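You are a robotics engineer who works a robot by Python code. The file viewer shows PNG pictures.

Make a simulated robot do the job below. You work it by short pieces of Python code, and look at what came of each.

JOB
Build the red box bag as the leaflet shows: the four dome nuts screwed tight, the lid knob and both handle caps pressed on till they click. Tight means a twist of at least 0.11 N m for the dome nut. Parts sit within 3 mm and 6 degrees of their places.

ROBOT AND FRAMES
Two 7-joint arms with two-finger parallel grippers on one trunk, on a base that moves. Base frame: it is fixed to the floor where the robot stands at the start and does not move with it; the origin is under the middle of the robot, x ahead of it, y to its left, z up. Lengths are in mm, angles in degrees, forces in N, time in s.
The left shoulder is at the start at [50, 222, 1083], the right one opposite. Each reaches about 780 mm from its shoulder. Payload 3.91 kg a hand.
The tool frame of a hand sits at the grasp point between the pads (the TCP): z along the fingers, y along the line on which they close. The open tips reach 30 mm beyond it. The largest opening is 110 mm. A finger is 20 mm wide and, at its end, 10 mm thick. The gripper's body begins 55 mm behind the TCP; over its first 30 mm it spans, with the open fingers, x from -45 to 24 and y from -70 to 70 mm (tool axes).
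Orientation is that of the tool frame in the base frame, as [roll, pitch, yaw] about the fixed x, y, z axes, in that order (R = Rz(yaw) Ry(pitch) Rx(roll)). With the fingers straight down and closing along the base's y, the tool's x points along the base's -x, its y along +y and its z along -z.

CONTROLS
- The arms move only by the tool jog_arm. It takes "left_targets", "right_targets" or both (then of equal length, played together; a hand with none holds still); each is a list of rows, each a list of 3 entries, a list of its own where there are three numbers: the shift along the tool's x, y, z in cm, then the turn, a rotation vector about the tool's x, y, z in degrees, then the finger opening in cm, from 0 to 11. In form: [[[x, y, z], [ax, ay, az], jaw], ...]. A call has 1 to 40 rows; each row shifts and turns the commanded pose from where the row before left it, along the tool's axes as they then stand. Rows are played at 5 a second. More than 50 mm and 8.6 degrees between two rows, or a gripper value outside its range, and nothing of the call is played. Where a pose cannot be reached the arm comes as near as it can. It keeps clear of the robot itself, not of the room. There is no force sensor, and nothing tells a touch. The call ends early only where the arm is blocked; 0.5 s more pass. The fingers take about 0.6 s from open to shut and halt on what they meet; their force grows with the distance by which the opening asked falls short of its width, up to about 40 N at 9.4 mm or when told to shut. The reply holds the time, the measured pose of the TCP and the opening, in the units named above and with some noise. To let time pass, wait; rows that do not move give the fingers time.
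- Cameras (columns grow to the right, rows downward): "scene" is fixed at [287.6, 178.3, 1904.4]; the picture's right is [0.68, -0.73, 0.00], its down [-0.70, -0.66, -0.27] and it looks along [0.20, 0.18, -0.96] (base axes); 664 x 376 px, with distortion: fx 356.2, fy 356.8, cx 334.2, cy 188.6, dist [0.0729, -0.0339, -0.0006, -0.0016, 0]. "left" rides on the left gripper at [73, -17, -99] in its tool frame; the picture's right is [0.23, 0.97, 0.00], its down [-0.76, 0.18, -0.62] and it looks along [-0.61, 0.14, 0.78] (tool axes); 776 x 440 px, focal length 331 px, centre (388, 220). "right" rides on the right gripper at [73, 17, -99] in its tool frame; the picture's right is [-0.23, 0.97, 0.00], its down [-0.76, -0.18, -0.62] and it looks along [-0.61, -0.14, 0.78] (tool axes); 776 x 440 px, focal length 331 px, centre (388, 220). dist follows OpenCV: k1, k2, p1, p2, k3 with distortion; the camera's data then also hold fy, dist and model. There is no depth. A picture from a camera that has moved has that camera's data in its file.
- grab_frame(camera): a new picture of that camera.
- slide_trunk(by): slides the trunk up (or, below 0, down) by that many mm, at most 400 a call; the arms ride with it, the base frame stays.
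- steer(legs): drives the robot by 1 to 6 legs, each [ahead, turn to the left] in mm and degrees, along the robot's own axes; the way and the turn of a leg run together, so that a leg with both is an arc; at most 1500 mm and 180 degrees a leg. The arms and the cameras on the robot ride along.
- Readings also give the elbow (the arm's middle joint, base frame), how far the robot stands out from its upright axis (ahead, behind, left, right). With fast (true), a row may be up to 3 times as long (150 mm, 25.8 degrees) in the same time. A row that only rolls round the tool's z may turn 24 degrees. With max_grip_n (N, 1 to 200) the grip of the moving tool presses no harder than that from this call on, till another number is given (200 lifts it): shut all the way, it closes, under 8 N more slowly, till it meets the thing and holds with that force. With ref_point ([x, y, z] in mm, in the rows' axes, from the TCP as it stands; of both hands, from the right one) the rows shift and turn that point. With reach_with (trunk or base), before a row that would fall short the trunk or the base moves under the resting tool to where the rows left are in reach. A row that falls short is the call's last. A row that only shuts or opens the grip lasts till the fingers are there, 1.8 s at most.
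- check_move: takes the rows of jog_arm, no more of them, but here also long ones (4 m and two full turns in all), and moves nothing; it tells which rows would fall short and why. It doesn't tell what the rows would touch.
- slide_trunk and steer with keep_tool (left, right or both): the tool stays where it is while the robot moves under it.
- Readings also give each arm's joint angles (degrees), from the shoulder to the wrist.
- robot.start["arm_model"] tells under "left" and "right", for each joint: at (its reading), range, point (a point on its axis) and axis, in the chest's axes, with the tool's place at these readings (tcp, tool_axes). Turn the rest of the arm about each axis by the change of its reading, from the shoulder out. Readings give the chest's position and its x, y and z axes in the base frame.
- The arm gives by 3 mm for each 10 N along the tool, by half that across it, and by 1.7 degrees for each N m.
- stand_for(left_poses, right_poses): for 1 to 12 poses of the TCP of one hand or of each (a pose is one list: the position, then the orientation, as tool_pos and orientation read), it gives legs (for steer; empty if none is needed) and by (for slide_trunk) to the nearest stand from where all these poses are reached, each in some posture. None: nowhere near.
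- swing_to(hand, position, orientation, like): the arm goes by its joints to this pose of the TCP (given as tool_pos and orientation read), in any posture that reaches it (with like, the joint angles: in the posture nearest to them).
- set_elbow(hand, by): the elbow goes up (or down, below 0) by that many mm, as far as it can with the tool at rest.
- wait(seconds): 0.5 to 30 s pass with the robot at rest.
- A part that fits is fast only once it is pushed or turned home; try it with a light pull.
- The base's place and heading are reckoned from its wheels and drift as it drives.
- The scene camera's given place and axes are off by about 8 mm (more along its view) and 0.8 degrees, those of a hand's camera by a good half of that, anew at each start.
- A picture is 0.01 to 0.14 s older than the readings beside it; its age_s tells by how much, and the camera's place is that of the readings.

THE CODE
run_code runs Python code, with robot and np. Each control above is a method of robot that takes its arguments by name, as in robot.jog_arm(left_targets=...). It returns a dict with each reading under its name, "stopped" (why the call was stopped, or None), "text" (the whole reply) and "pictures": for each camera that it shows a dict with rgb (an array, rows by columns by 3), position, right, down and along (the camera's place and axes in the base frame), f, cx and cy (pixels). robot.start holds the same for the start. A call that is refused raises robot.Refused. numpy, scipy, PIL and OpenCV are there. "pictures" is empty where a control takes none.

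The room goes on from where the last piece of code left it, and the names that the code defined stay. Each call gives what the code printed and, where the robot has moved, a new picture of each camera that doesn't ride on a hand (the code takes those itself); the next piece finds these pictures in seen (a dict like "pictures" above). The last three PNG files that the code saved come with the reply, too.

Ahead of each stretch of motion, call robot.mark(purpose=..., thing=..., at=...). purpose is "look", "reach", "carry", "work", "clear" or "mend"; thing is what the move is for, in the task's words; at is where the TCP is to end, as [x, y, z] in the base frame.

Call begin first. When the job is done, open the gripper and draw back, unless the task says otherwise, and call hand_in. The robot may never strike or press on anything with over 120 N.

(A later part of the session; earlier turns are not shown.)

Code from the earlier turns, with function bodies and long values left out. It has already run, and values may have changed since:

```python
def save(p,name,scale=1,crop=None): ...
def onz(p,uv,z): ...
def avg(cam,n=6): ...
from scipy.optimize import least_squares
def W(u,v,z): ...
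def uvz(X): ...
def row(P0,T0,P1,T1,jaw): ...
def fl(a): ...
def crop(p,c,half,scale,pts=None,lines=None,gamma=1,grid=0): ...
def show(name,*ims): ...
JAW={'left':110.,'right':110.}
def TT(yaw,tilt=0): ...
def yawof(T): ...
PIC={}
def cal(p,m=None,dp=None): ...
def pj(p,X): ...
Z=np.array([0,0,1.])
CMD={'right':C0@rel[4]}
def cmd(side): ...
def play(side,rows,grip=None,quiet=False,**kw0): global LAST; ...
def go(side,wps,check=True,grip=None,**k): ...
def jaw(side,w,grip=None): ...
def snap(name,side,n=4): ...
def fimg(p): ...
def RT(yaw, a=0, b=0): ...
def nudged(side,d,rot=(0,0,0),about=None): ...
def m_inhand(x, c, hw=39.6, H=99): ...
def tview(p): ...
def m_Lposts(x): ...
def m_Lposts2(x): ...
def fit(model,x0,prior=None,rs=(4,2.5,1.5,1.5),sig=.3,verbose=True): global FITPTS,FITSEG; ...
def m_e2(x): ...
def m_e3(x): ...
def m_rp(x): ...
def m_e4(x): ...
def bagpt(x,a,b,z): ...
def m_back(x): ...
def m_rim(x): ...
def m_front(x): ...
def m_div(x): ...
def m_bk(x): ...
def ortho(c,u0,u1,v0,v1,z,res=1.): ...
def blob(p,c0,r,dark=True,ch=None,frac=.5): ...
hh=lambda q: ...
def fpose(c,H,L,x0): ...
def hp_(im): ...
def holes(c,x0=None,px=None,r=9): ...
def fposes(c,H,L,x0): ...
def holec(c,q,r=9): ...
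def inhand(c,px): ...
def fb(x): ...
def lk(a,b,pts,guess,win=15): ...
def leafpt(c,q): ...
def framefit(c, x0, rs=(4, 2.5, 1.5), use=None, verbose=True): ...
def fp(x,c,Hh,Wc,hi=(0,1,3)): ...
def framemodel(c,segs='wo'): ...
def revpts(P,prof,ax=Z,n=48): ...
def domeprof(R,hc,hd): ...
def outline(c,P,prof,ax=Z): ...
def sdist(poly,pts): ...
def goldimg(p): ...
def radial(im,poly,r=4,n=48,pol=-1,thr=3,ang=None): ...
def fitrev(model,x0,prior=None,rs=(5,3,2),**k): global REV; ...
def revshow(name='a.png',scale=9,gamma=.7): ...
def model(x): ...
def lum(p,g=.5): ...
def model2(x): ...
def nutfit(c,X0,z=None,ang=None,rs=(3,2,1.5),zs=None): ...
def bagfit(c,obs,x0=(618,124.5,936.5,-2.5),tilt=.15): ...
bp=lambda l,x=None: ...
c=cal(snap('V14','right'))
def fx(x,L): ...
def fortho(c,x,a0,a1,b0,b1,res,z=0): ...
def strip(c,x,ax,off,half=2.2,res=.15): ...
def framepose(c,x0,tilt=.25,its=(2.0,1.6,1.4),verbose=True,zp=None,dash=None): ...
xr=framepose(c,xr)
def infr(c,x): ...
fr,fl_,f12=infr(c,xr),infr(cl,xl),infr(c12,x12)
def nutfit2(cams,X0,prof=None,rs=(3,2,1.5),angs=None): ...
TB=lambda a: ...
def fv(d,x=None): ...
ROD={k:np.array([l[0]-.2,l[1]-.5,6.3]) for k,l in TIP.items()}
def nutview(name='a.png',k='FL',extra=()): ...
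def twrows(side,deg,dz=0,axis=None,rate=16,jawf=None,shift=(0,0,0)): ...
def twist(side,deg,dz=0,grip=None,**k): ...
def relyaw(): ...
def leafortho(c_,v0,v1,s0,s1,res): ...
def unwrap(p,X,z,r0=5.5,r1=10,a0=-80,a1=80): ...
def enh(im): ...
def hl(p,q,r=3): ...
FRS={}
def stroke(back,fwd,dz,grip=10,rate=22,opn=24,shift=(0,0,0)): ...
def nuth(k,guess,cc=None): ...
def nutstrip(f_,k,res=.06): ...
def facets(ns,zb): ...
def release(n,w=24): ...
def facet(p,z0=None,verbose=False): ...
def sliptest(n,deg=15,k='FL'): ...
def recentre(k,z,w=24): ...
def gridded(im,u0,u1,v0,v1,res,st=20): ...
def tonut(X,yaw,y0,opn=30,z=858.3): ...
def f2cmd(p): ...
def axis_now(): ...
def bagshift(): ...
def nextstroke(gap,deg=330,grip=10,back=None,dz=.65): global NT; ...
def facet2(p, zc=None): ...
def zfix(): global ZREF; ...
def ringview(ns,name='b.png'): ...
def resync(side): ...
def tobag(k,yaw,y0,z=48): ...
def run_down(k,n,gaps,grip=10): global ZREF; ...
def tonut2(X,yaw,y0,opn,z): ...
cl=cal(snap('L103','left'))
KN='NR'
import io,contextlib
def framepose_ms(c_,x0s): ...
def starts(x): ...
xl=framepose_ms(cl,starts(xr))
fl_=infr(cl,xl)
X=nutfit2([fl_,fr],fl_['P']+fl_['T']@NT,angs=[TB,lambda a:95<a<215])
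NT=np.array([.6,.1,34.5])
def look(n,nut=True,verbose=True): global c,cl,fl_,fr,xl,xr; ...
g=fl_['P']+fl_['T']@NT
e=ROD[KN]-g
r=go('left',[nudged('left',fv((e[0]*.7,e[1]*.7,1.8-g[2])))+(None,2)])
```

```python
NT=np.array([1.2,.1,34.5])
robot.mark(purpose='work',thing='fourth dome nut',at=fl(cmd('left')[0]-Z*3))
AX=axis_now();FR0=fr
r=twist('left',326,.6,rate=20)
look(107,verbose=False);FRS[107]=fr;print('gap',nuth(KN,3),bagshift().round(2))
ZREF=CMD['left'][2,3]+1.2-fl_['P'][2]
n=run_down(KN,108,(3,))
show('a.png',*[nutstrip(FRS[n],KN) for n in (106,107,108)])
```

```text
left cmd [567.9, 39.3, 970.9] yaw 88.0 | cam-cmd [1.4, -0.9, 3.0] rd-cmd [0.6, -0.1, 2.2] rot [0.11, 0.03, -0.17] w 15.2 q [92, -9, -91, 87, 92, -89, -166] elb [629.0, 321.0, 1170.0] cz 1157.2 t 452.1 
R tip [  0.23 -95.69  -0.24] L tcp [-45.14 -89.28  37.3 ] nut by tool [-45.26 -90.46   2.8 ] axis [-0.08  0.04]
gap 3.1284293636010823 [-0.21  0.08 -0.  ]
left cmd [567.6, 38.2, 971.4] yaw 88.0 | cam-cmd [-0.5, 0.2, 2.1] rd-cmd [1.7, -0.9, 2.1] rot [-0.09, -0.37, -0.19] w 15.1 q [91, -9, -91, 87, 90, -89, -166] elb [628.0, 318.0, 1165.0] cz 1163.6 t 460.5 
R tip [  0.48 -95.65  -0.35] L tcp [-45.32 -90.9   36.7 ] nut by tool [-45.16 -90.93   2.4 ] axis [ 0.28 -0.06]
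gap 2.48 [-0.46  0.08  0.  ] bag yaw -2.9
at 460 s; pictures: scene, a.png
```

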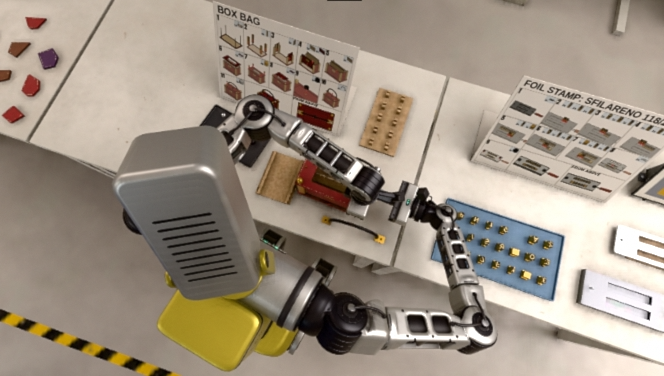

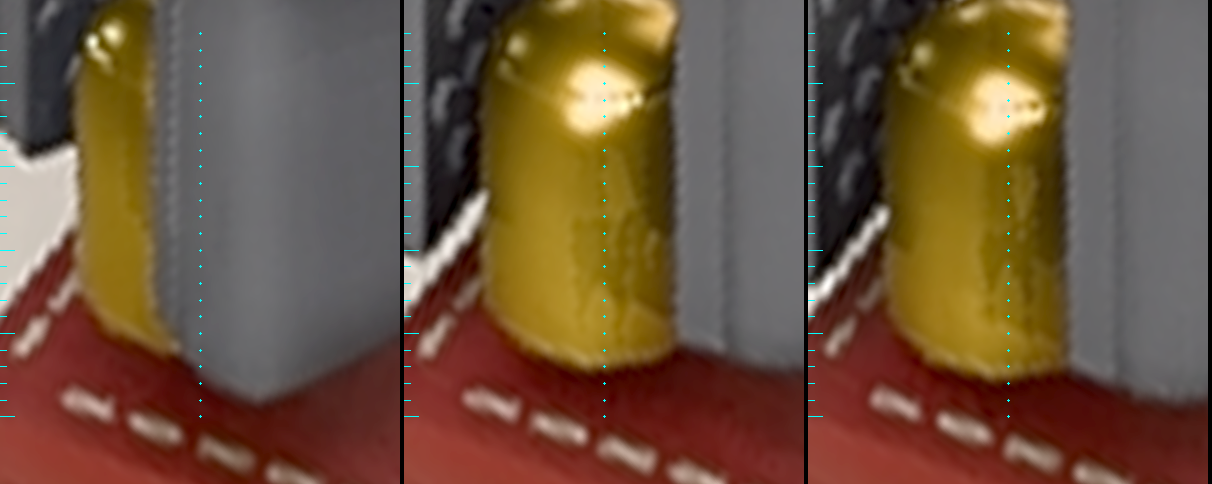

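```python
n=run_down(KN,109,(2.2,1.55,.9));n=run_down(KN,112,(.3,),grip=12)
r=nextstroke(0,312,grip=12,back=328,dz=0)
sliptest(113,k=KN);print(facet2(PIC['L113']),facet2(PIC['L114']),bagshift().round(2))
ringview((113,114));show('a.png',*[nutstrip(FRS[n],KN) for n in (111,112,113,114)])
```

```text
left cmd [567.4, 38.2, 970.6] yaw 88.0 | cam-cmd [-0.2, -1.4, 2.3] rd-cmd [1.5, -1.1, 2.8] rot [-0.16, -0.02, 0.13] w 15.4 q [90, -9, -90, 87, 90, -89, -166] elb [629.0, 320.0, 1166.0] cz 1162.6 t 469.5 
R tip [  0.84 -95.55  -0.35] L tcp [-45.19 -91.12  36.79] nut by tool [-45.16 -91.21   2.49] axis [ 0.05 -0.16]
gap 1.84 [-0.81  0.01  0.  ] bag yaw -2.95
left cmd [567.1, 38.2, 969.3] yaw 88.0 | cam-cmd [0.4, -1.5, 4.8] rd-cmd [1.6, -1.1, 3.9] rot [0.03, 0.21, -0.01] w 15.4 q [90, -9, -90, 87, 90, -90, -166] elb [630.0, 318.0, 1164.0] cz 1165.0 t 478.0 
R tip [  0.49 -95.51  -0.37] L tcp [-45.1  -90.83  38.04] nut by tool [-45.2  -90.83   3.74] axis [-0.18 -0.01]
gap 1.21 [-0.46 -0.02  0.  ] bag yaw -2.95
left cmd [567.4, 38.1, 966.6] yaw 88.0 | cam-cmd [1.3, 0.5, 4.8] rd-cmd [0.9, -0.2, 6.4] rot [-0.0, -0.2, 0.12] w 14.9 q [90, -9, -90, 87, 90, -90, -166] elb [631.0, 320.0, 1162.0] cz 1164.9 t 486.7 
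R tip [  0.14 -95.14  -0.33] L tcp [-45.35 -89.89  36.7 ] nut by tool [-45.25 -89.89   2.4 ] axis [0.16 0.  ]
gap 0.59 [-0.13 -0.57  0.  ] bag yaw -2.73
left cmd [567.6, 37.7, 965.1] yaw 88.0 | cam-cmd [0.1, -0.1, 5.0] rd-cmd [0.9, -0.5, 4.5] rot [-0.13, 0.22, -0.17] w 15.2 q [89, -9, -90, 87, 89, -90, -166] elb [628.0, 320.0, 1161.0] cz 1165.4 t 495.7 
R tip [  0.5  -95.48  -0.33] L tcp [-45.18 -90.72  33.95] nut by tool [-45.19 -90.79  -0.35] axis [-0.01 -0.11]
gap -0.03 [-0.46 -0.08  0.  ] bag yaw -2.93
left cmd [567.4, 38.1, 965.3] yaw 104.0 | cam-cmd [0.6, -1.9, 7.1] rd-cmd [-0.2, 0.1, 5.8] rot [0.05, 0.34, -0.2] w 15.1 q [89, -9, -90, 87, 90, -90, -150] elb [628.0, 322.0, 1163.0] cz 1165.1 t 504.0 
R tip [  0.8  -95.2   -0.33] L tcp [-44.93 -90.87  35.85] nut by tool [-45.15 -90.89   1.55] axis [-0.36 -0.02]
left cmd [567.4, 38.1, 965.3] yaw 89.0 | cam-cmd [0.3, -2.2, 6.8] rd-cmd [-0.3, -0.4, 5.9] rot [-0.11, 0.26, 0.03] w 15.3 q [90, -9, -91, 87, 90, -89, -165] elb [632.0, 319.0, 1165.0] cz 1165.5 t 505.0 
R tip [  0.9  -95.4   -0.33] L tcp [-45.03 -91.31  35.81] nut by tool [-45.18 -91.4    1.51] axis [-0.25 -0.14]
facet (np.float64(14.4), np.float64(0.16), np.float64(0.067), np.float64(8.42)) (np.float64(18.6), np.float64(0.25), np.float64(0.072), np.float64(9.77)) slip 4.2 gap -0.13 -0.12 relyaw 0.24 0.42 bag yaw -3.04 -3.02
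(18.1, 0.03, 0.017) (10.7, 0.06, 0.046) [-0.86 -0.08  0.  ]
at 505 s; pictures: scene, b.png, a.png
```

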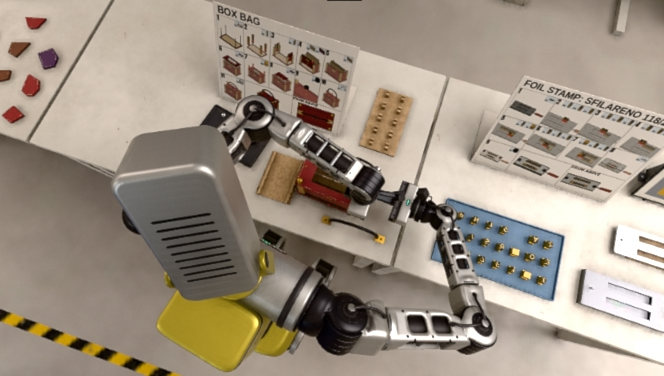

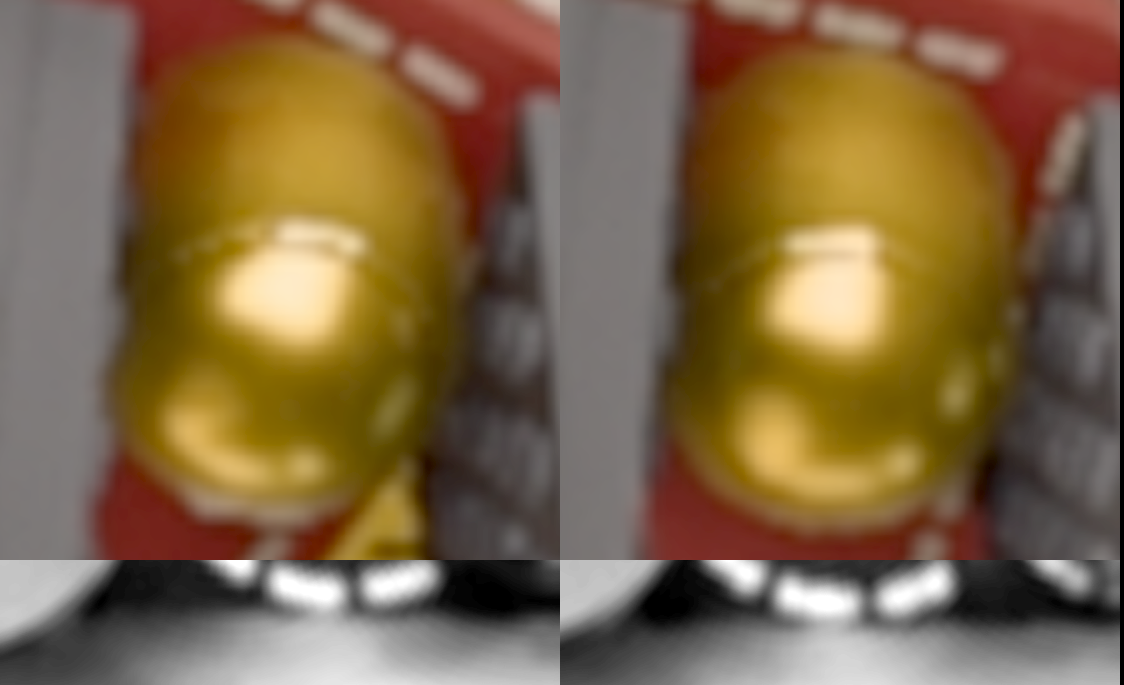

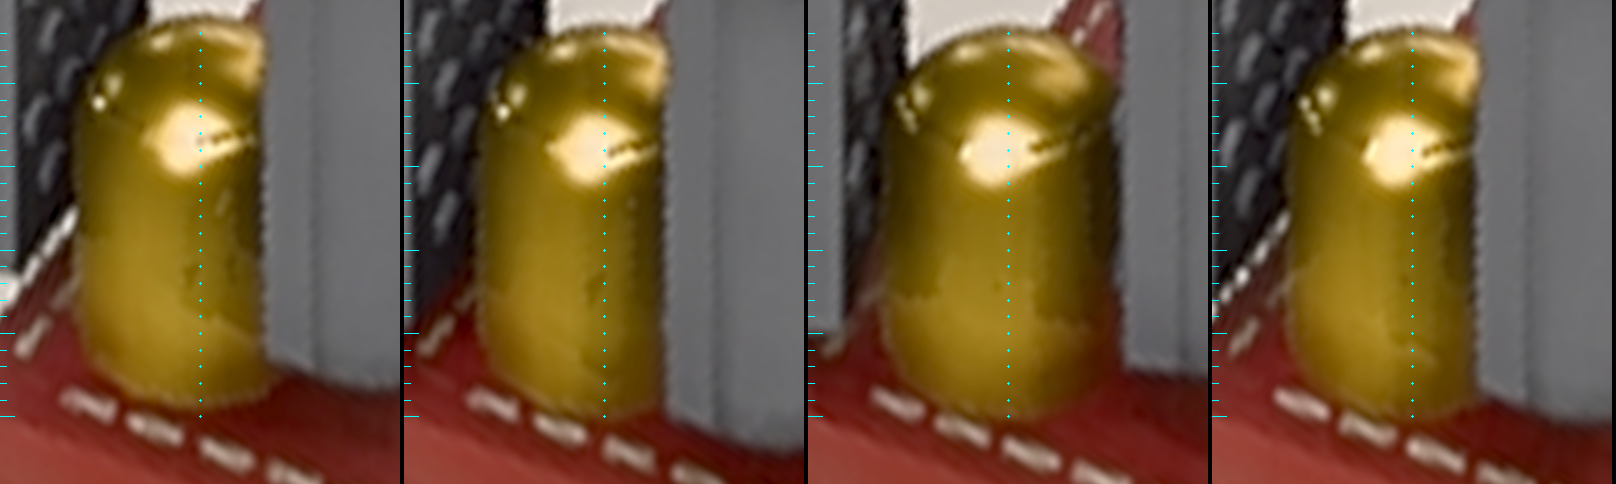

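```python
z0=fl_['P'][2]
r=go('left',[nudged('left',(0,0,-5.5))+(None,3)]);look(115,verbose=False);z1=fl_['P'][2]
r=go('left',[nudged('left',(0,0,5.5))+(None,3)]);look(116,verbose=False);z2=fl_['P'][2]
robot.mark(purpose='clear',thing='fourth dome nut',at=fl(cmd('left')[0]+Z*30))
release(117);print(z0,z1,z2,fl_['P'][2])
show('a.png',*[nutstrip(infr(cal(PIC['V%d'%n]),xr),KN) for n in (114,115,116,117)])
```

```text
left cmd [567.4, 38.1, 959.8] yaw 89.0 | cam-cmd [0.8, -1.4, 10.3] rd-cmd [-0.9, -0.3, 10.8] rot [-0.23, 0.13, -0.11] w 15.8 q [90, -9, -91, 87, 90, -89, -165] elb [629.0, 320.0, 1165.0] cz 1166.3 t 505.6 
R tip [  0.63 -95.09  -0.25] L tcp [-45.02 -91.1   34.41] nut by tool [-45.15 -91.24   0.11] axis [-0.21 -0.23]
left cmd [567.4, 38.1, 965.3] yaw 89.0 | cam-cmd [0.9, -1.4, 4.5] rd-cmd [-0.8, -0.2, 5.0] rot [-0.23, 0.19, -0.11] w 15.5 q [90, -9, -91, 87, 90, -89, -165] elb [628.0, 321.0, 1164.0] cz 1165.9 t 506.2 
R tip [  1.02 -95.45  -0.37] L tcp [-44.99 -91.11  34.04] nut by tool [-45.11 -91.23  -0.26] axis [-0.19 -0.21]
left cmd [567.4, 38.1, 965.3] yaw 89.0 | cam-cmd [0.8, -1.4, 4.7] rd-cmd [-0.9, -0.2, 5.2] rot [-0.17, 0.19, -0.12] w 23.6 q [90, -9, -91, 87, 90, -89, -165] elb [628.0, 321.0, 1164.0] cz 1166.1 t 507.5 
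R tip [  1.14 -95.31  -0.28] L tcp [-45.02 -91.04  34.25] nut by tool [-45.15 -91.15  -0.05] axis [-0.21 -0.19]
spring [-0.03  0.07  0.21] [ 0.02  0.02 -0.01] frame vs right hand [-0.06 -0.02 -0.01]
35.81396010118577 34.405497334568636 34.04022393441541 34.254419687456064
at 508 s; pictures: scene, a.png
```

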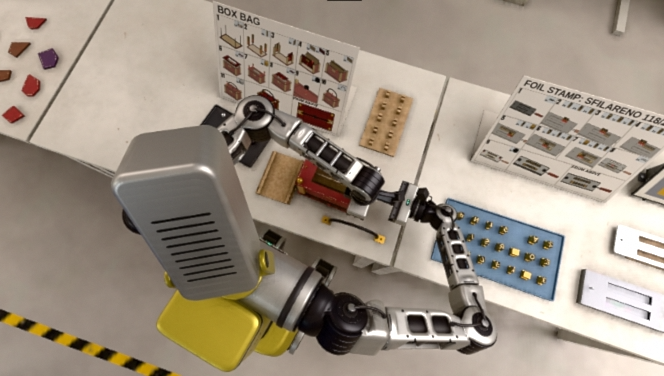

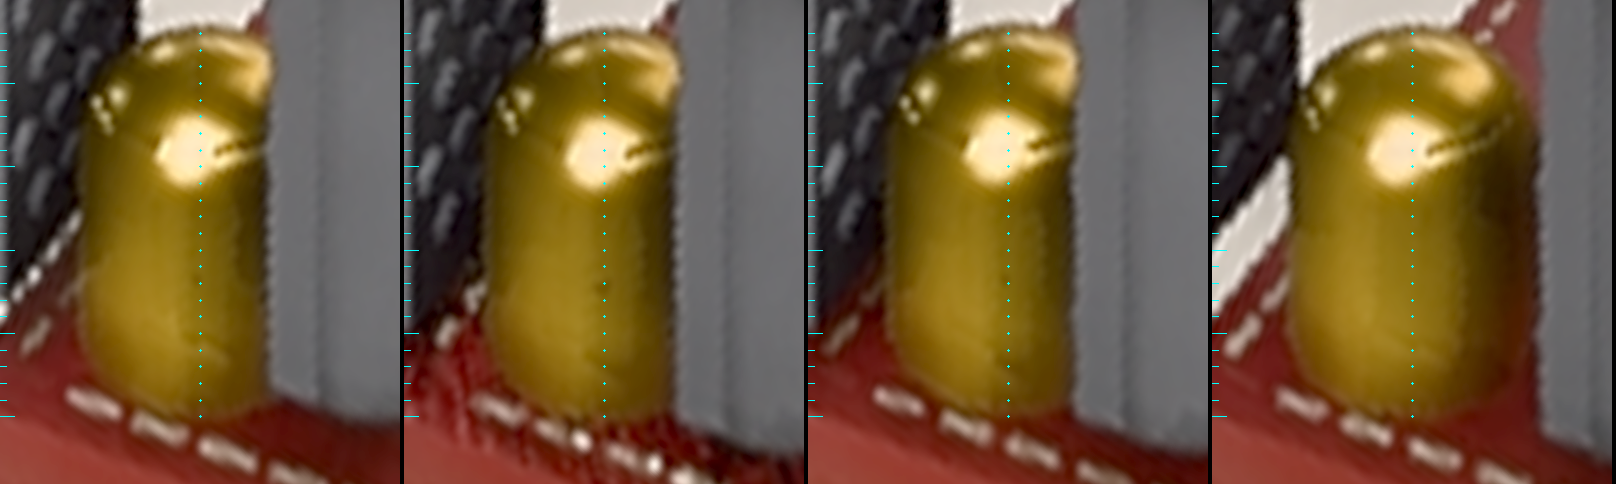

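```python
resync('left');CREF=(uvz(cmd('left')[0]),fl_['P'].copy());NT=np.array([0,0,34.3])
def snug(k,n,deg):
    robot.mark(purpose='work',thing='dome nut',at=fl(cmd('left')[0]))
    e=np.r_[ROD[k][:2],34.3]-fl_['P'];print('offset',e.round(2));assert np.linalg.norm(e[:2])<3.5 and abs(e[2])<3.5
    rows=[]
    if np.linalg.norm(e[:2])>.8 or abs(e[2])>1.5:
        P1,T1=nudged('left',fv(e*.9));rows=[row(*cmd('left'),P1,T1,JAW['left'])];play('left',rows,quiet=True)
    JAW['left']=0;play('left',[[[0,0,0],[0,0,0],0.]]+twrows('left',deg,0,rate=18),20)
    look(n,verbose=False);FRS[n]=fr;print('gap',nuth(k,0).round(2),'bag',xr.round(2))
def hop(k,turn=0):
    global CREF
    P0,T0=cmd('left');y=yawof(T0);B=f2cmd((*ROD[k][:2],34.3))
    robot.mark(purpose='reach',thing='dome nut',at=fl(B))
    return go('left',[(P0+Z*26,T0,26,14),((P0*.8+B*.2)+Z*34,TT(y+turn*.2),26),((P0*.2+B*.8)+Z*34,TT(y+turn*.8),26),(B+Z*26,TT(y+turn),26),(B,TT(y+turn),26,10)],ang=8.3,step=25,smooth=1)
d=fv(np.r_[ROD['NR'][:2]-fl_['P'][:2],0]);play('left',twrows('left',-320,0,rate=23,shift=d*.8))
look(118,verbose=False);snug('NR',119,160)
jaw('left',26);look(120,verbose=False);resync('left');CREF=(uvz(cmd('left')[0]),fl_['P'].copy())
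hop('FR',20);look(121,verbose=False);snug('FR',122,160)
jaw('left',26);look(123,verbose=False);resync('left');CREF=(uvz(cmd('left')[0]),fl_['P'].copy())
save(c,'r.png',1.5)
```

```text
resync [-0.04 -0.79  4.96]
left cmd [567.1, 38.0, 969.5] yaw 49.0 | cam-cmd [-0.9, -0.5, 1.2] rd-cmd [-0.4, -0.2, 1.4] rot [0.17, -0.02, 0.45] w 23.6 q [90, -10, -92, 87, 90, -89, 156] elb [629.0, 317.0, 1168.0] cz 1168.3 t 511.0 
R tip [  1.18 -95.25  -0.28] L tcp [-43.5  -88.33  27.64] nut by tool [-43.5  -88.25  -6.66] axis [-0.    0.14]
offset [-1.8  -2.02  6.66]
Traceback (most recent call last):
  File "code186", line 16, in <module>
    look(118,verbose=False);snug('NR',119,160)
                            ~~~~^^^^^^^^^^^^^^
  File "code186", line 4, in snug
    e=np.r_[ROD[k][:2],34.3]-fl_['P'];print('offset',e.round(2));assert np.linalg.norm(e[:2])<3.5 and abs(e[2])<3.5
                                                                        ^^^^^^^^^^^^^^^^^^^^^^^^^^^^^^^^^^^^^^^^^^^
AssertionError
at 511 s; pictures: scene
```

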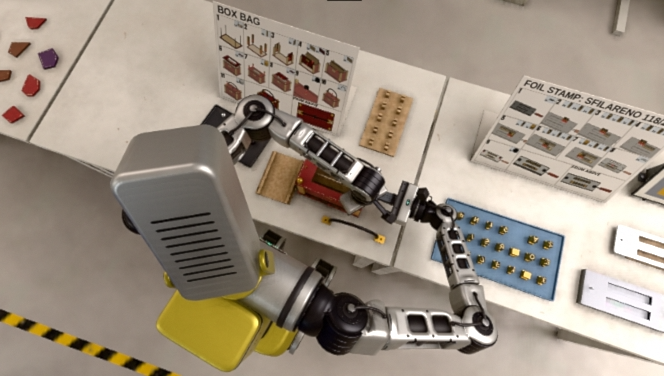

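```python
def framepose_ms(c_,x0s,zp=None):
    best=None
    for x0 in x0s:
        b=io.StringIO()
        try:
            with contextlib.redirect_stdout(b): x=framepose(c_,x0,zp=zp)
        except Exception as e: continue
        t=b.getvalue().split();i=t.index('n');n=int(t[i+1]);m1=float(t[i+4]);m2=float(t[i+5]) if t[i+5]!='None' else 1
        sc_=n/(1+(m1/.06)**2+(m2/.25)**2)/(1+(np.linalg.norm(x[:3]-x0s[0][:3])/6)**4)
        if best is None or sc_>best[0]: best=(sc_,x,b.getvalue())
    print(best[2].strip());return best[1]
print(xl.round(2))
xl=framepose_ms(cl,starts(xr)[2:]+starts(xr)[:2],zp=(936,1.));fl_=infr(cl,xl);print(fl_['P'].round(2))
show('a.png',fortho(cl,xl,-62,62,-107,0,.15),crop(fl_,(384,168),45,6,gamma=.7))
```

```text
[615.58 123.37 942.52  -3.46  -0.    -0.01]
frame [615.58 123.37 942.5   -3.46  -0.    -0.01] n 11 11 mad 0.03 0.21
[-43.5  -88.34  27.65]
at 511 s; pictures: a.png
```

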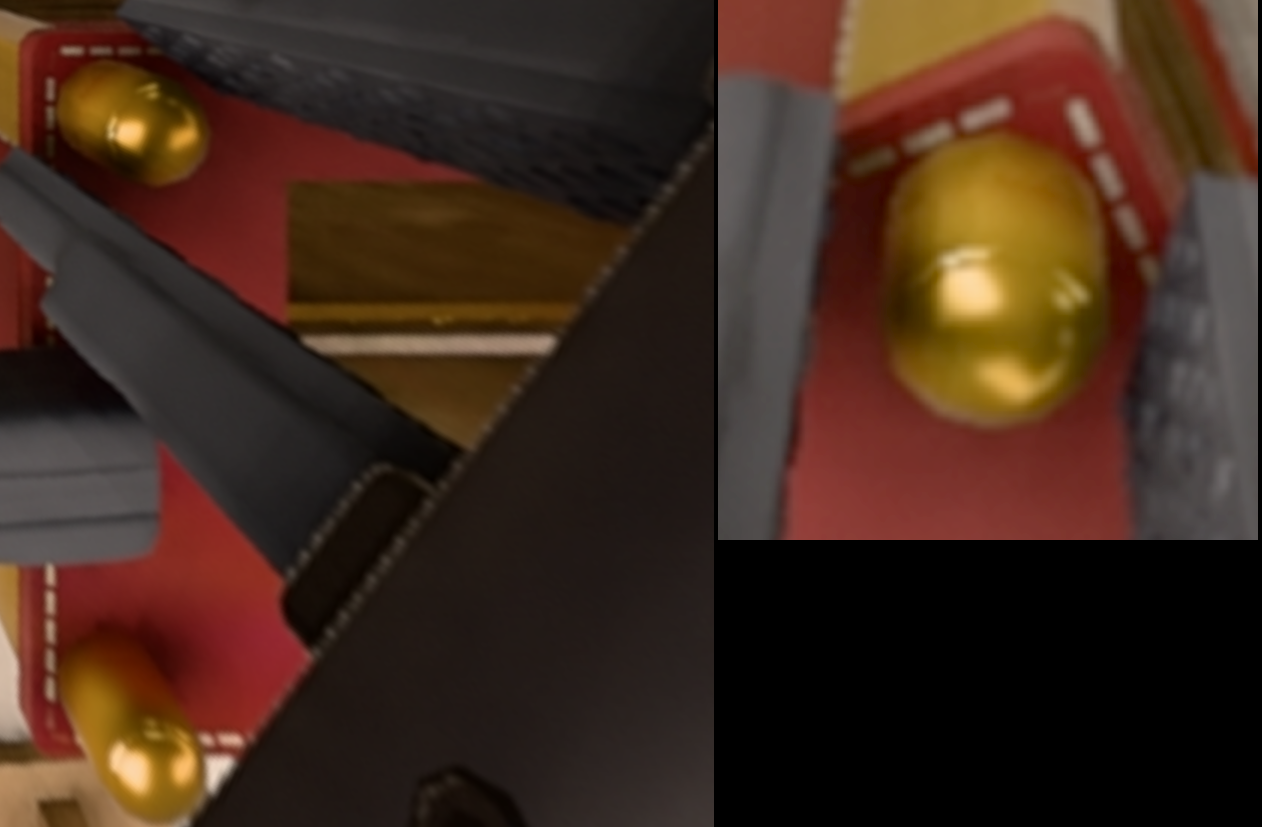

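```python
def framepose_ms(c_,x0s,zr=(932.5,939.5)):
    best=None
    for x0 in x0s:
        b=io.StringIO()
        try:
            with contextlib.redirect_stdout(b): x=framepose(c_,x0)
        except Exception as e: continue
        t=b.getvalue().split();i=t.index('n');n=int(t[i+1]);m1=float(t[i+4]);m2=float(t[i+5]) if t[i+5]!='None' else 1
        sc_=n/(1+(m1/.06)**2+(m2/.25)**2)*(1 if zr[0]<x[2]<zr[1] else .01)
        if best is None or sc_>best[0]: best=(sc_,x,b.getvalue())
    print(best[2].strip());return best[1]
def starts(x): return [np.r_[x[:3]+d,x[3]-.3,0,0] for d in [(0,0,0),(-1.2,-1.2,-1),(-1.2,-1.2,-3),(-1.2,-2.5,-2),(0,-2.5,-3),(-2.5,-1,-2),(-1.2,0.5,-1),(-2.5,-2.5,-2)]]
def look(n,nut=True,verbose=True):
    global c,cl,xr,xl,fr,fl_
    cl=cal(snap('L%d'%n,'left'));c=cal(snap('V%d'%n,'right'))
    with contextlib.redirect_stdout(io.StringIO()) as b:
        xr=framepose_ms(c,[xr],(930,945));xl=framepose_ms(cl,[xl]+starts(xr)[1:])
    if verbose: print(b.getvalue().strip())
    fr,fl_=infr(c,xr),infr(cl,xl)
    print('R tip',(fr['P']+fr['T']@np.array([-10,0,30])).round(2),'L tcp',fl_['P'].round(2),'axis',np.degrees(fl_['T'][:2,2]).round(2))
xl=framepose_ms(cl,starts(xr));fl_=infr(cl,xl);print(fl_['P'].round(2))
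snug('NR',119,160)
jaw('left',26);look(120,verbose=False);resync('left');CREF=(uvz(cmd('left')[0]),fl_['P'].copy())
hop('FR',20);look(121,verbose=False);snug('FR',122,160)
jaw('left',26);look(123,verbose=False);resync('left');CREF=(uvz(cmd('left')[0]),fl_['P'].copy())
save(c,'r.png',1.5)
```

```text
frame [616.36 122.09 935.96  -3.32   0.     0.  ] n 5 5 mad 0.02 0.3
[-44.56 -87.    34.2 ]
offset [-0.74 -3.35  0.1 ]
left cmd [566.3, 35.0, 969.6] yaw -111.0 | cam-cmd [0.3, 0.0, 1.2] rd-cmd [1.0, -0.2, 0.6] rot [-0.05, -0.1, 0.31] w 15.4 q [91, -10, -91, 86, 91, -89, -5] elb [627.0, 317.0, 1168.0] cz 1164.1 t 514.6 
R tip [  0.39 -93.9   -0.36] L tcp [-45.73 -92.26  34.56] axis [ 0.11 -0.03]
gap -0.46 bag [617.74 125.54 937.99  -2.3    0.3    0.03]
left cmd [566.3, 35.0, 969.6] yaw -111.0 | cam-cmd [0.4, -0.7, 2.8] rd-cmd [-0.4, -0.7, 0.9] rot [-0.06, -0.06, 0.3] w 26.0 q [91, -10, -91, 86, 91, -89, -4] elb [627.0, 316.0, 1165.0] cz 1164.0 t 515.1 
R tip [  0.09 -94.01  -0.26] L tcp [-47.   -92.78  34.69] axis [ 0.07 -0.01]
resync [-0.03 -0.66  1.86]
left cmd [658.2, 33.2, 970.8] yaw -91.0 | cam-cmd [1.4, 0.7, -0.9] rd-cmd [2.0, 0.8, -1.4] rot [-0.07, 0.16, 0.09] w 26.0 q [90, -9, -91, 69, 90, -89, -3] elb [630.0, 323.0, 1165.0] cz 1165.9 t 517.7 
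R tip [  0.13 -94.02  -0.26] L tcp [ 45.61 -89.07  33.22] axis [-0.1  -0.04]
offset [-0.76 -1.28  1.08]
left cmd [657.4, 32.1, 971.7] yaw 109.0 | cam-cmd [-0.3, 0.6, 0.1] rd-cmd [1.0, 0.7, -0.3] rot [-0.19, -0.19, 0.19] w 15.2 q [89, -9, -90, 70, 89, -90, -162] elb [627.0, 321.0, 1161.0] cz 1164.2 t 521.6 
R tip [  0.24 -94.05  -0.27] L tcp [ 44.33 -89.64  35.22] axis [ 0.11 -0.21]
gap 0.11 bag [617.91 125.68 937.95  -2.31   0.34   0.04]
left cmd [657.4, 32.1, 971.7] yaw 109.0 | cam-cmd [-0.4, 0.3, 0.4] rd-cmd [1.0, 0.7, -0.2] rot [-0.01, -0.08, 0.21] w 26.0 q [89, -9, -90, 69, 89, -90, -162] elb [628.0, 320.0, 1161.0] cz 1164.2 t 522.1 
R tip [  0.25 -94.08  -0.22] L tcp [ 44.35 -89.64  35.28] axis [ 0.06 -0.  ]
resync [0.25 0.49 0.07]
at 522 s; pictures: scene, r.png
```

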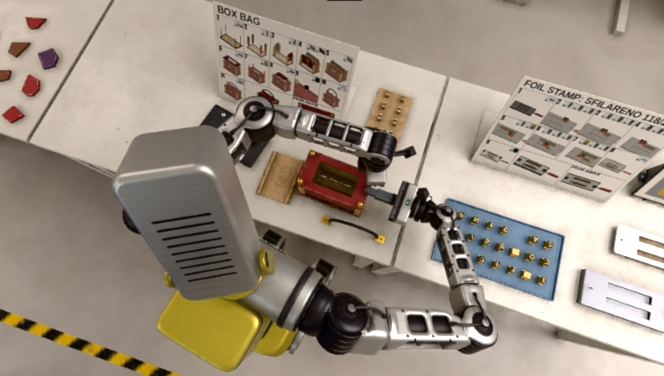

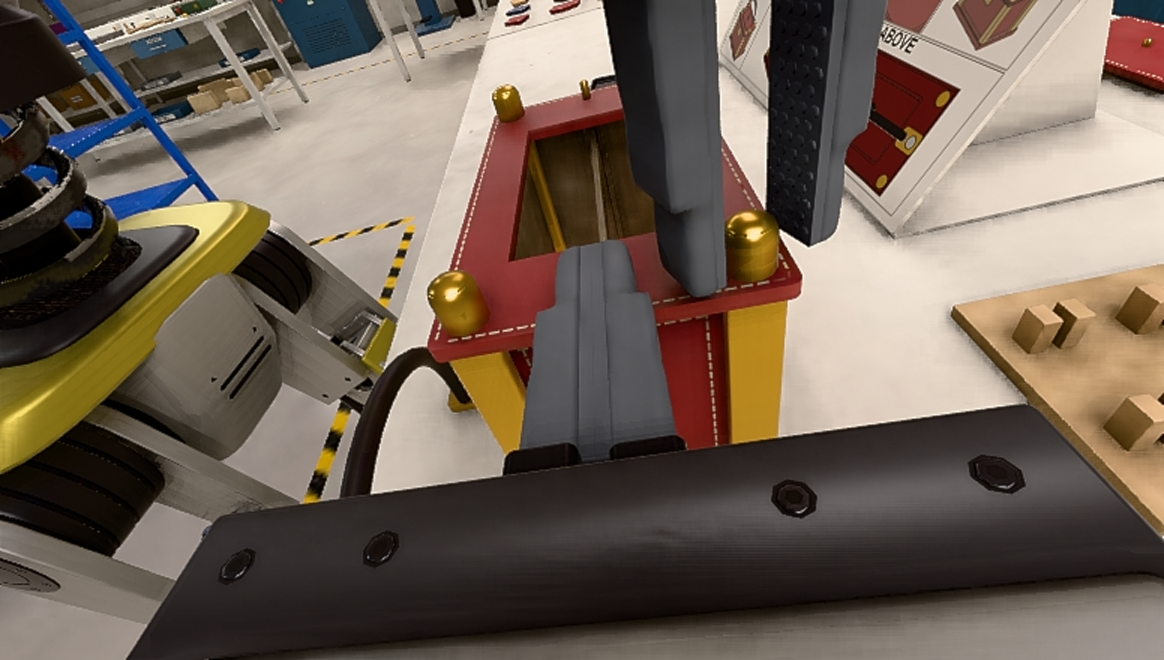

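```python
hop('FL',158);look(124);snug('FL',125,160)
jaw('left',26);look(126,verbose=False);resync('left');CREF=(uvz(cmd('left')[0]),fl_['P'].copy())
hop('NL',142);look(127);snug('NL',128,160)
jaw('left',26);look(129,verbose=False);resync('left');CREF=(uvz(cmd('left')[0]),fl_['P'].copy())
S=lambda n,k:nutstrip(infr(cal(PIC['V%d'%n]),framepose(cal(PIC['V%d'%n]),xr if n>118 else np.array([619,127.3,937.9,-2.95,.3,0]),verbose=False)),k,.08)
show('a.png',np.vstack([np.hstack([S(117,'NR'),S(123,'NR'),S(117,'FR'),S(129,'FR')]),np.hstack([S(117,'NL'),S(129,'NL'),S(117,'FL'),S(129,'FL')])]))
save(c,'r.png',2)
```

```text
left cmd [665.4, 211.5, 970.8] yaw -93.0 | cam-cmd [-1.4, -0.0, -2.5] rd-cmd [-0.6, 0.5, -1.7] rot [0.25, -0.08, 0.01] w 26.0 q [90, 26, -90, 106, 90, -90, -3] elb [645.0, 496.0, 1162.0] cz 1157.2 t 527.6 
frame [617.99 125.66 937.85  -2.29   0.28   0.05] n 84 81 mad 0.04 0.13
frame [616.47 124.94 936.55  -2.75  -0.04   0.31] n 50 50 mad 0.02 0.08
R tip [  0.13 -94.04  -0.26] L tcp [44.08 88.88 33.56] axis [0.36 0.25]
offset [0.72 0.62 0.74]
left cmd [666.1, 212.0, 971.5] yaw 107.0 | cam-cmd [-0.3, 0.2, -1.4] rd-cmd [1.2, -0.3, -1.0] rot [0.19, -0.17, 0.35] w 15.1 q [90, 26, -90, 106, 90, -90, -162] elb [645.0, 496.0, 1162.0] cz 1160.1 t 531.0 
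R tip [  0.34 -94.03  -0.24] L tcp [44.33 90.11 34.62] axis [0.14 0.12]
gap -0.34 bag [618.24 125.65 937.82  -2.57   0.28   0.03]
left cmd [666.1, 212.0, 971.5] yaw 107.0 | cam-cmd [-0.9, -0.0, -1.4] rd-cmd [0.7, -0.5, -1.1] rot [0.12, 0.03, 0.06] w 26.2 q [90, 26, -90, 106, 90, -90, -163] elb [645.0, 501.0, 1160.0] cz 1160.1 t 531.6 
R tip [  0.1  -94.03  -0.26] L tcp [43.76 89.88 34.6 ] axis [-0.02  0.03]
resync [-0.08 -0.28 -1.25]
left cmd [577.1, 215.3, 970.1] yaw -111.0 | cam-cmd [-1.4, -0.1, -1.1] rd-cmd [1.0, -0.6, -0.4] rot [0.07, -0.02, 0.04] w 26.2 q [95, 25, -94, 123, 92, -86, -3] elb [647.0, 492.0, 1179.0] cz 1157.0 t 536.6 
frame [618.39 125.63 937.86  -2.54   0.29   0.05] n 84 82 mad 0.04 0.09
frame [617.5  124.2  935.85  -2.9    0.13   0.04] n 61 60 mad 0.03 0.14
R tip [  0.13 -94.03  -0.26] L tcp [-44.98  88.87  33.69] axis [ 0.05 -0.07]
offset [-0.22  0.63  0.61]
left cmd [577.1, 215.3, 970.1] yaw 89.0 | cam-cmd [-0.1, -0.6, 0.5] rd-cmd [-0.0, -1.4, -1.3] rot [0.1, -0.17, 0.31] w 15.2 q [92, 25, -93, 123, 91, -88, -163] elb [649.0, 494.0, 1173.0] cz 1161.8 t 539.9 
R tip [  0.42 -94.25  -0.25] L tcp [-45.2   88.09  33.9 ] axis [0.1 0.1]
gap -0.41 bag [618.77 125.85 937.83  -2.94   0.28   0.06]
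left cmd [577.1, 215.3, 970.1] yaw 89.0 | cam-cmd [-0.2, -0.6, 0.5] rd-cmd [-0.1, -1.4, -1.3] rot [0.1, -0.17, 0.29] w 26.4 q [92, 25, -93, 123, 91, -88, -163] elb [649.0, 494.0, 1173.0] cz 1161.8 t 540.5 
R tip [  0.42 -94.29  -0.24] L tcp [-45.3   88.1   33.96] axis [0.1 0.1]
resync [-0.15 -0.96 -0.43]
at 541 s; pictures: scene, a.png, r.png
```

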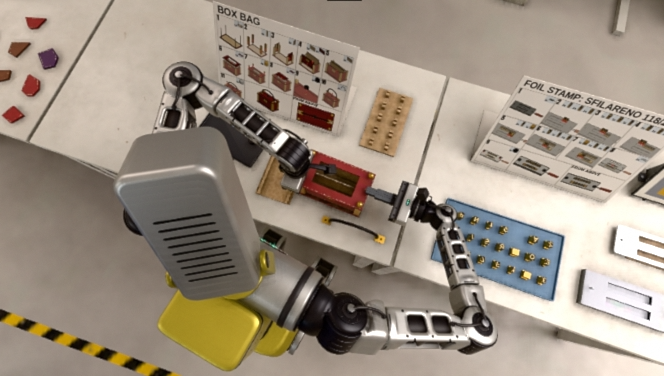

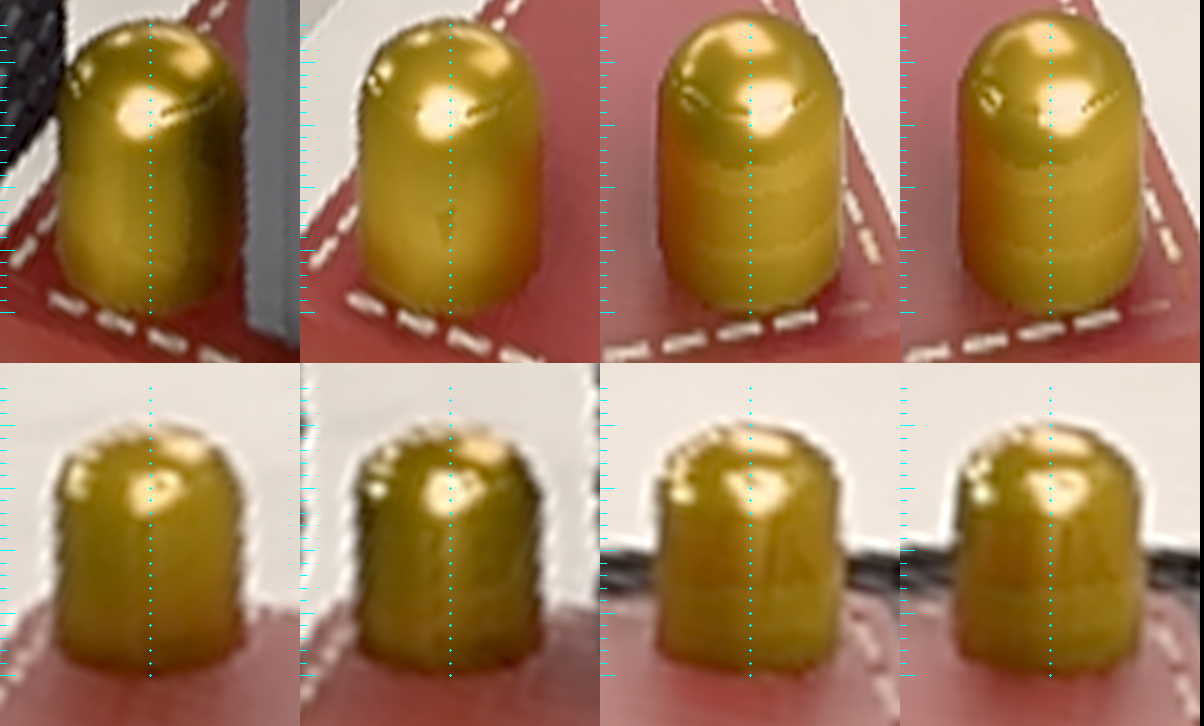

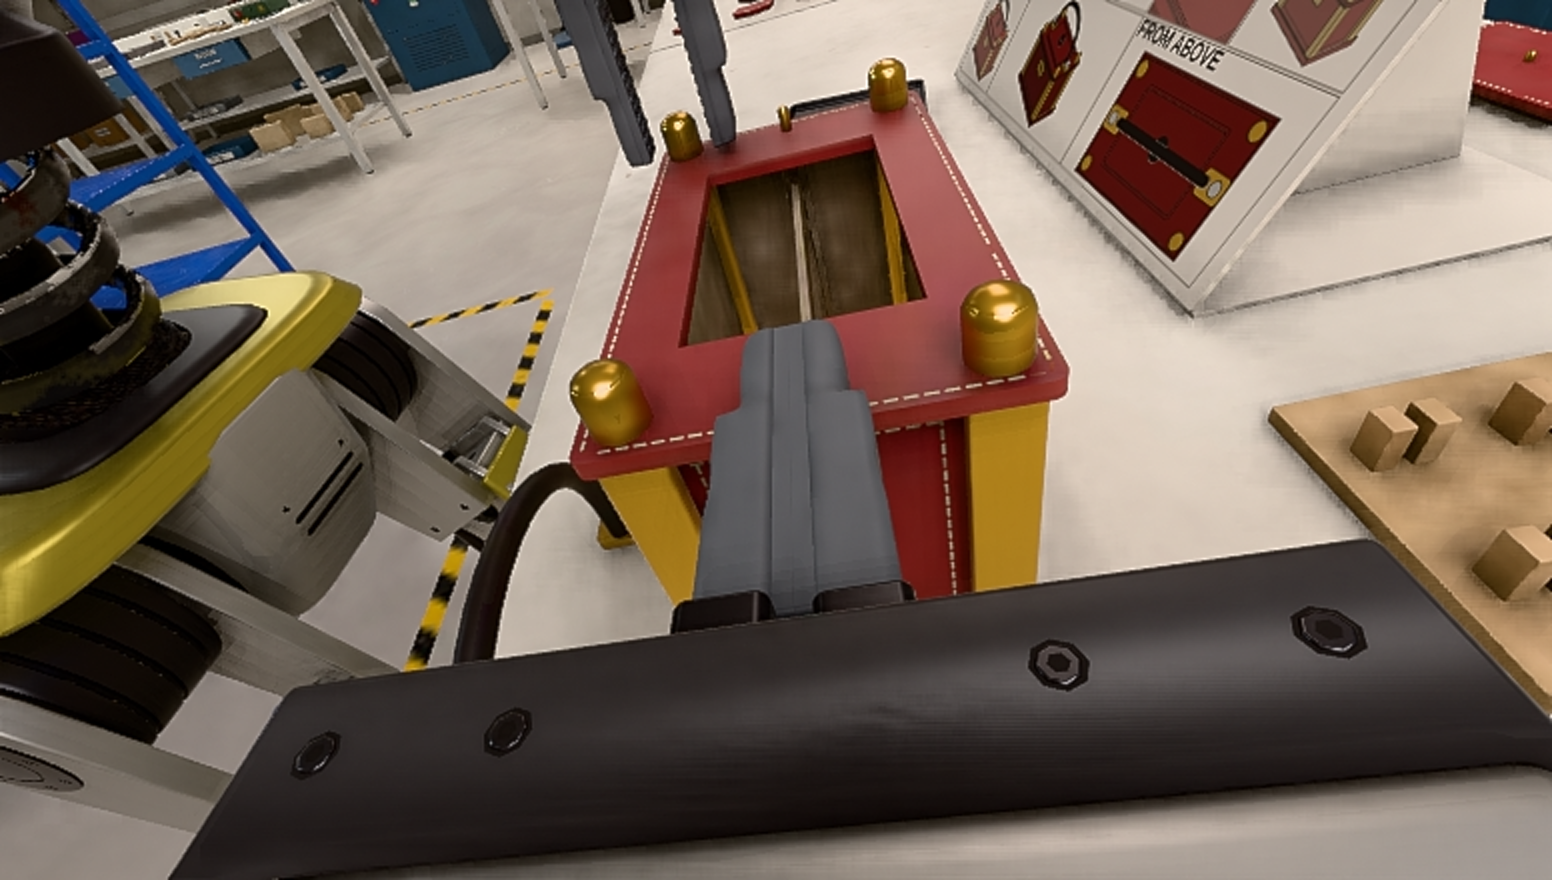

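```python
show('a.png',crop(c,(740,45),(40,48),10,gamma=.7,grid=10),crop(cal(PIC['V14']),(740,45),(40,48),10,gamma=.7,grid=10))
show('b.png',leafortho(cal(PIC['L51']),180,330,5,100,.12),crop(PIC['M2'],(640,25),(60,30),5,grid=20))
```

```text
at 541 s; pictures: a.png, b.png
```

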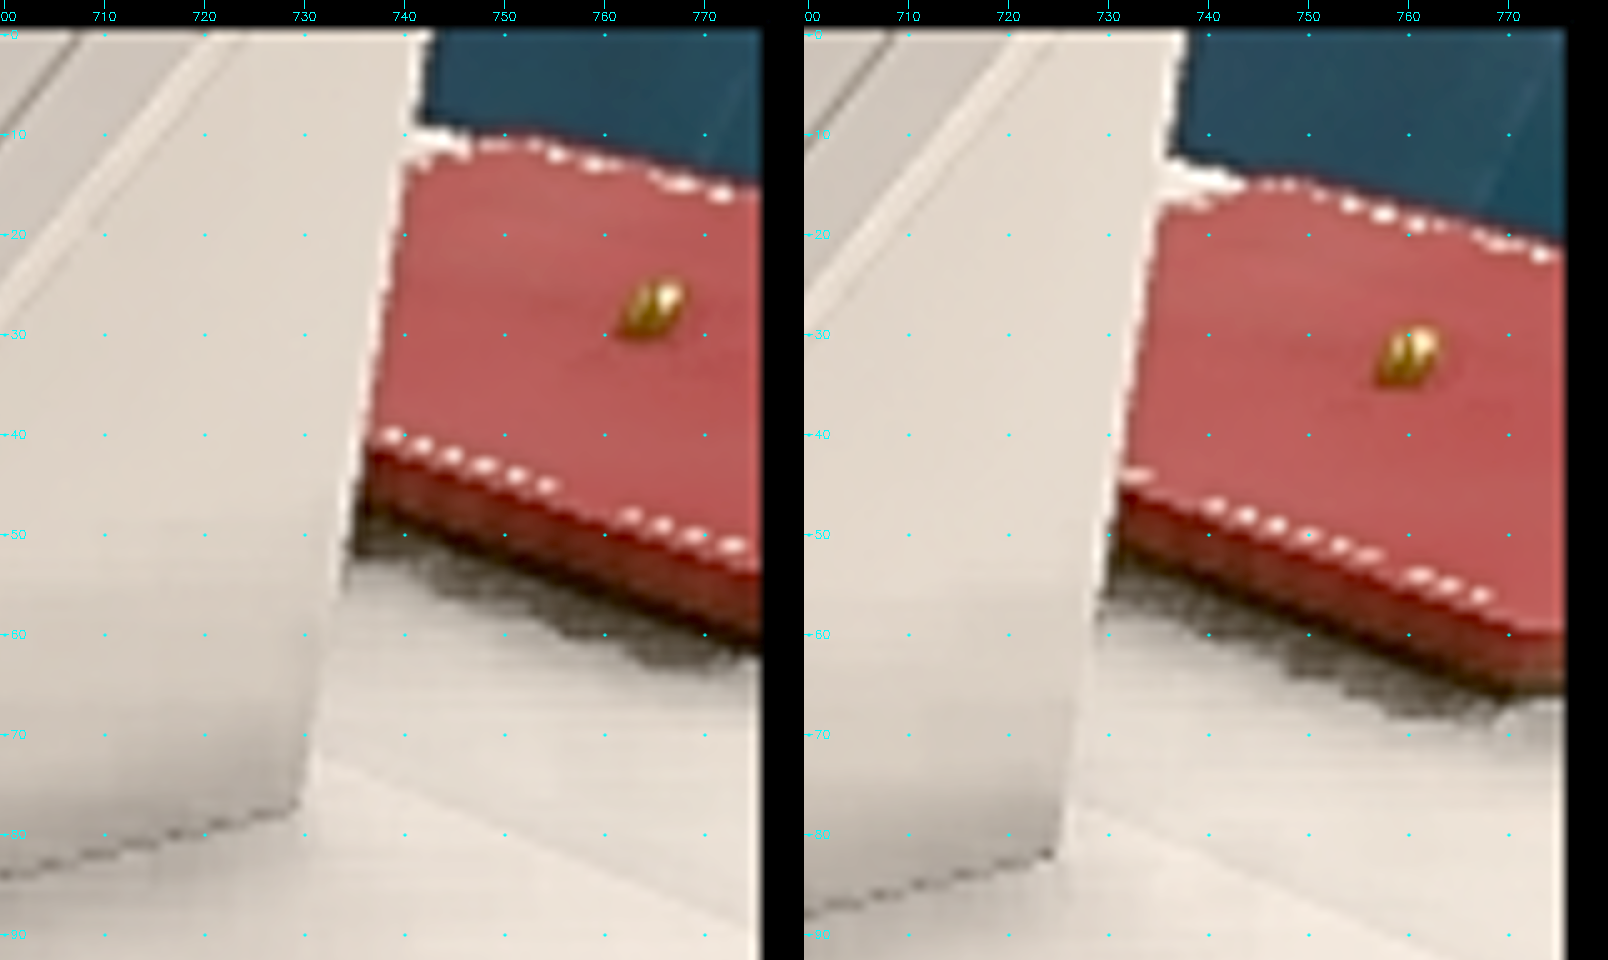

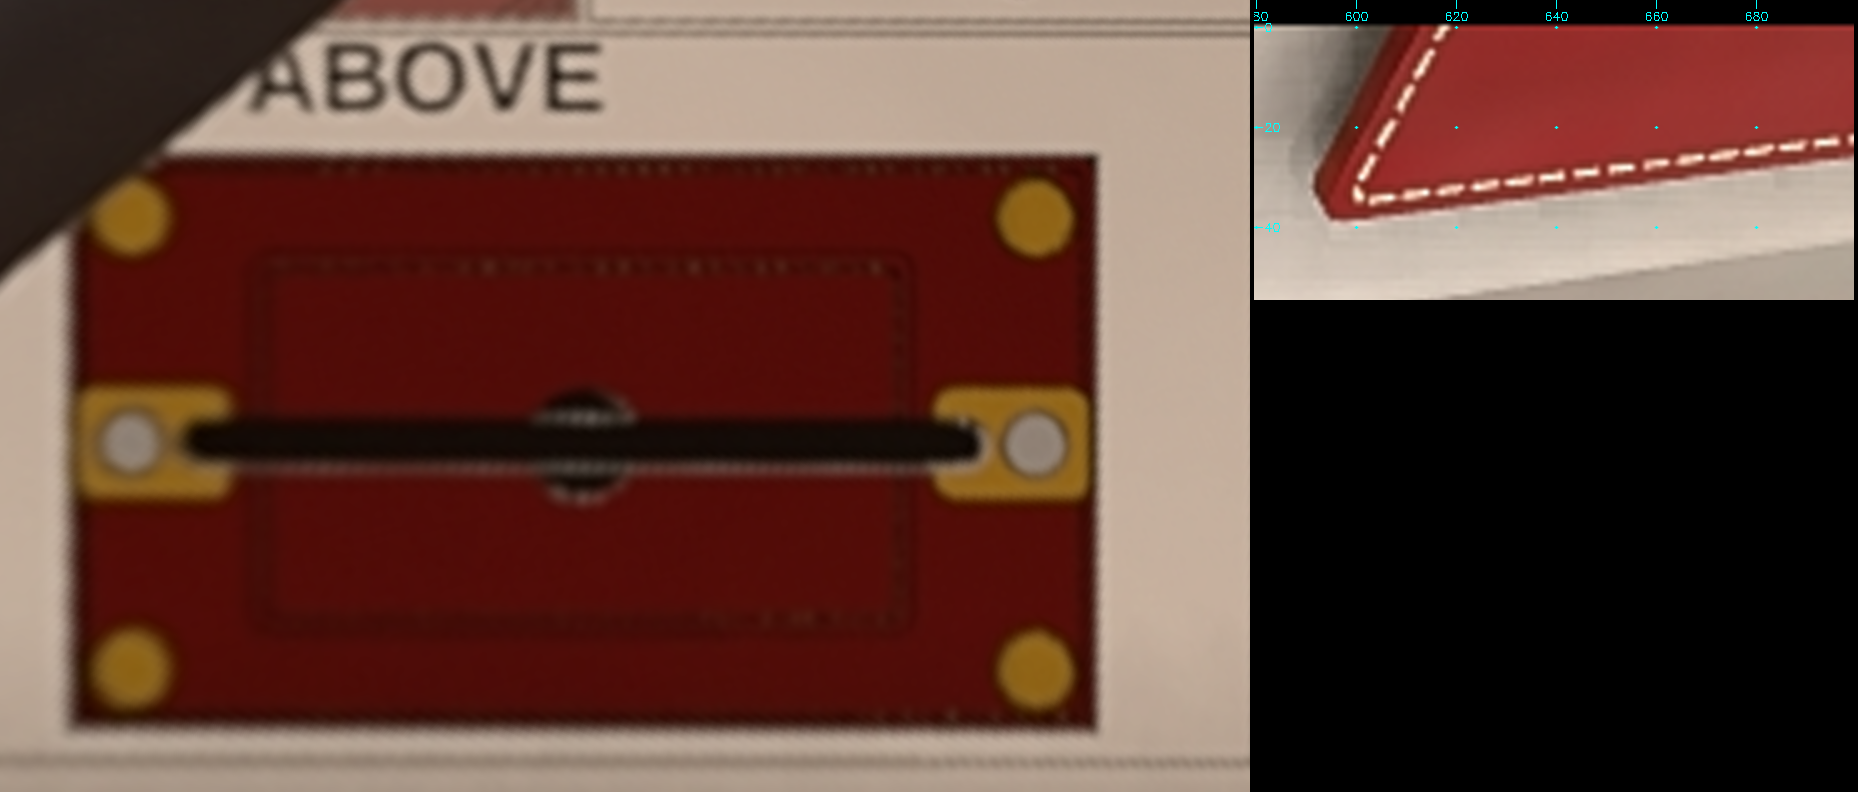

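```python
c14=cal(PIC['V14']);cM=cal(PIC['M2']);cB=cal(PIC['B'])
def lidp(x,a,b,z=0): return W(*x[:3])+RT(x[3])@np.array([a,b,z])
def ld(c_,A_,B_,pts):
    a,b=pj(c_,A_),pj(c_,B_);t=(b-a)/np.linalg.norm(b-a);return list((np.array(pts)-a)@np.array([-t[1],t[0]]))
def f(x):
    p=lambda a,b,z=0:lidp(x,a,b,z);xm=x+np.r_[x[4],x[5],0,0,0,0];pm=lambda a,b,z=0:lidp(xm,a,b,z)
    e=list(pj(c14,p(0,0))-[758.8,34.3])+ld(c14,p(-38,-60),p(-38,20),[(731,45.3),(770,58.8)])+ld(c14,p(38,0),p(38,60),[(750,14.5),(775,20.5)])+ld(c14,p(0,66),p(38,66),[(735,17),(745,14.5)])
    e+=ld(cM,pm(38,-60),pm(38,0),[(598,38.3),(699,26)])+ld(cM,pm(38,-66),pm(0,-66),[(595.5,34),(614,0)])
    return np.r_[np.array(e)/.6,x[4:6]/2.5]
s=least_squares(f,[1060,320,831,0,0,0]);xL=s.x;print(xL.round(1),s.fun.round(1))
print([uvz(lidp(xL,a,b)).round().tolist() for a,b in [(-38,-66),(38,-66),(38,66),(-38,66)]])
for nm,px,z in [('leaf foot R',(593,162),820.5),('strut foot',(725,82),823),('base plate far right',(776,122),821.5),('strut near',(643,102),823)]: print(nm,uvz(onz(c14,np.array(px,float),z)).round())
box=(760,1160,100,640)
show('a.png',*[gridded(ortho(cc,*box,821,.8),*box,.8,40) for cc in (c14,cal(PIC['M1']))])
sc=avg('scene');show('b.png',crop(sc,(320,70),(110,80),6))
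save(c14,'c.png',4,crop=(560,0,776,200))
```

```text
[1059.4  327.   831.8   -1.1    2.1   -2.4] [ 0.4  0.2 -0.4  0.4 -0.3  0.5  0.2  0.1 -0.   0.2 -0.2  0.   0.9 -1. ]
[[1020.0, 262.0, 832.0], [1096.0, 260.0, 832.0], [1099.0, 392.0, 832.0], [1023.0, 394.0, 832.0]]
leaf foot R [793. 174. 820.]
strut foot [972. 255. 823.]
base plate far right [953. 172. 822.]
strut near [886. 254. 823.]
at 541 s; pictures: a.png, b.png, c.png
```

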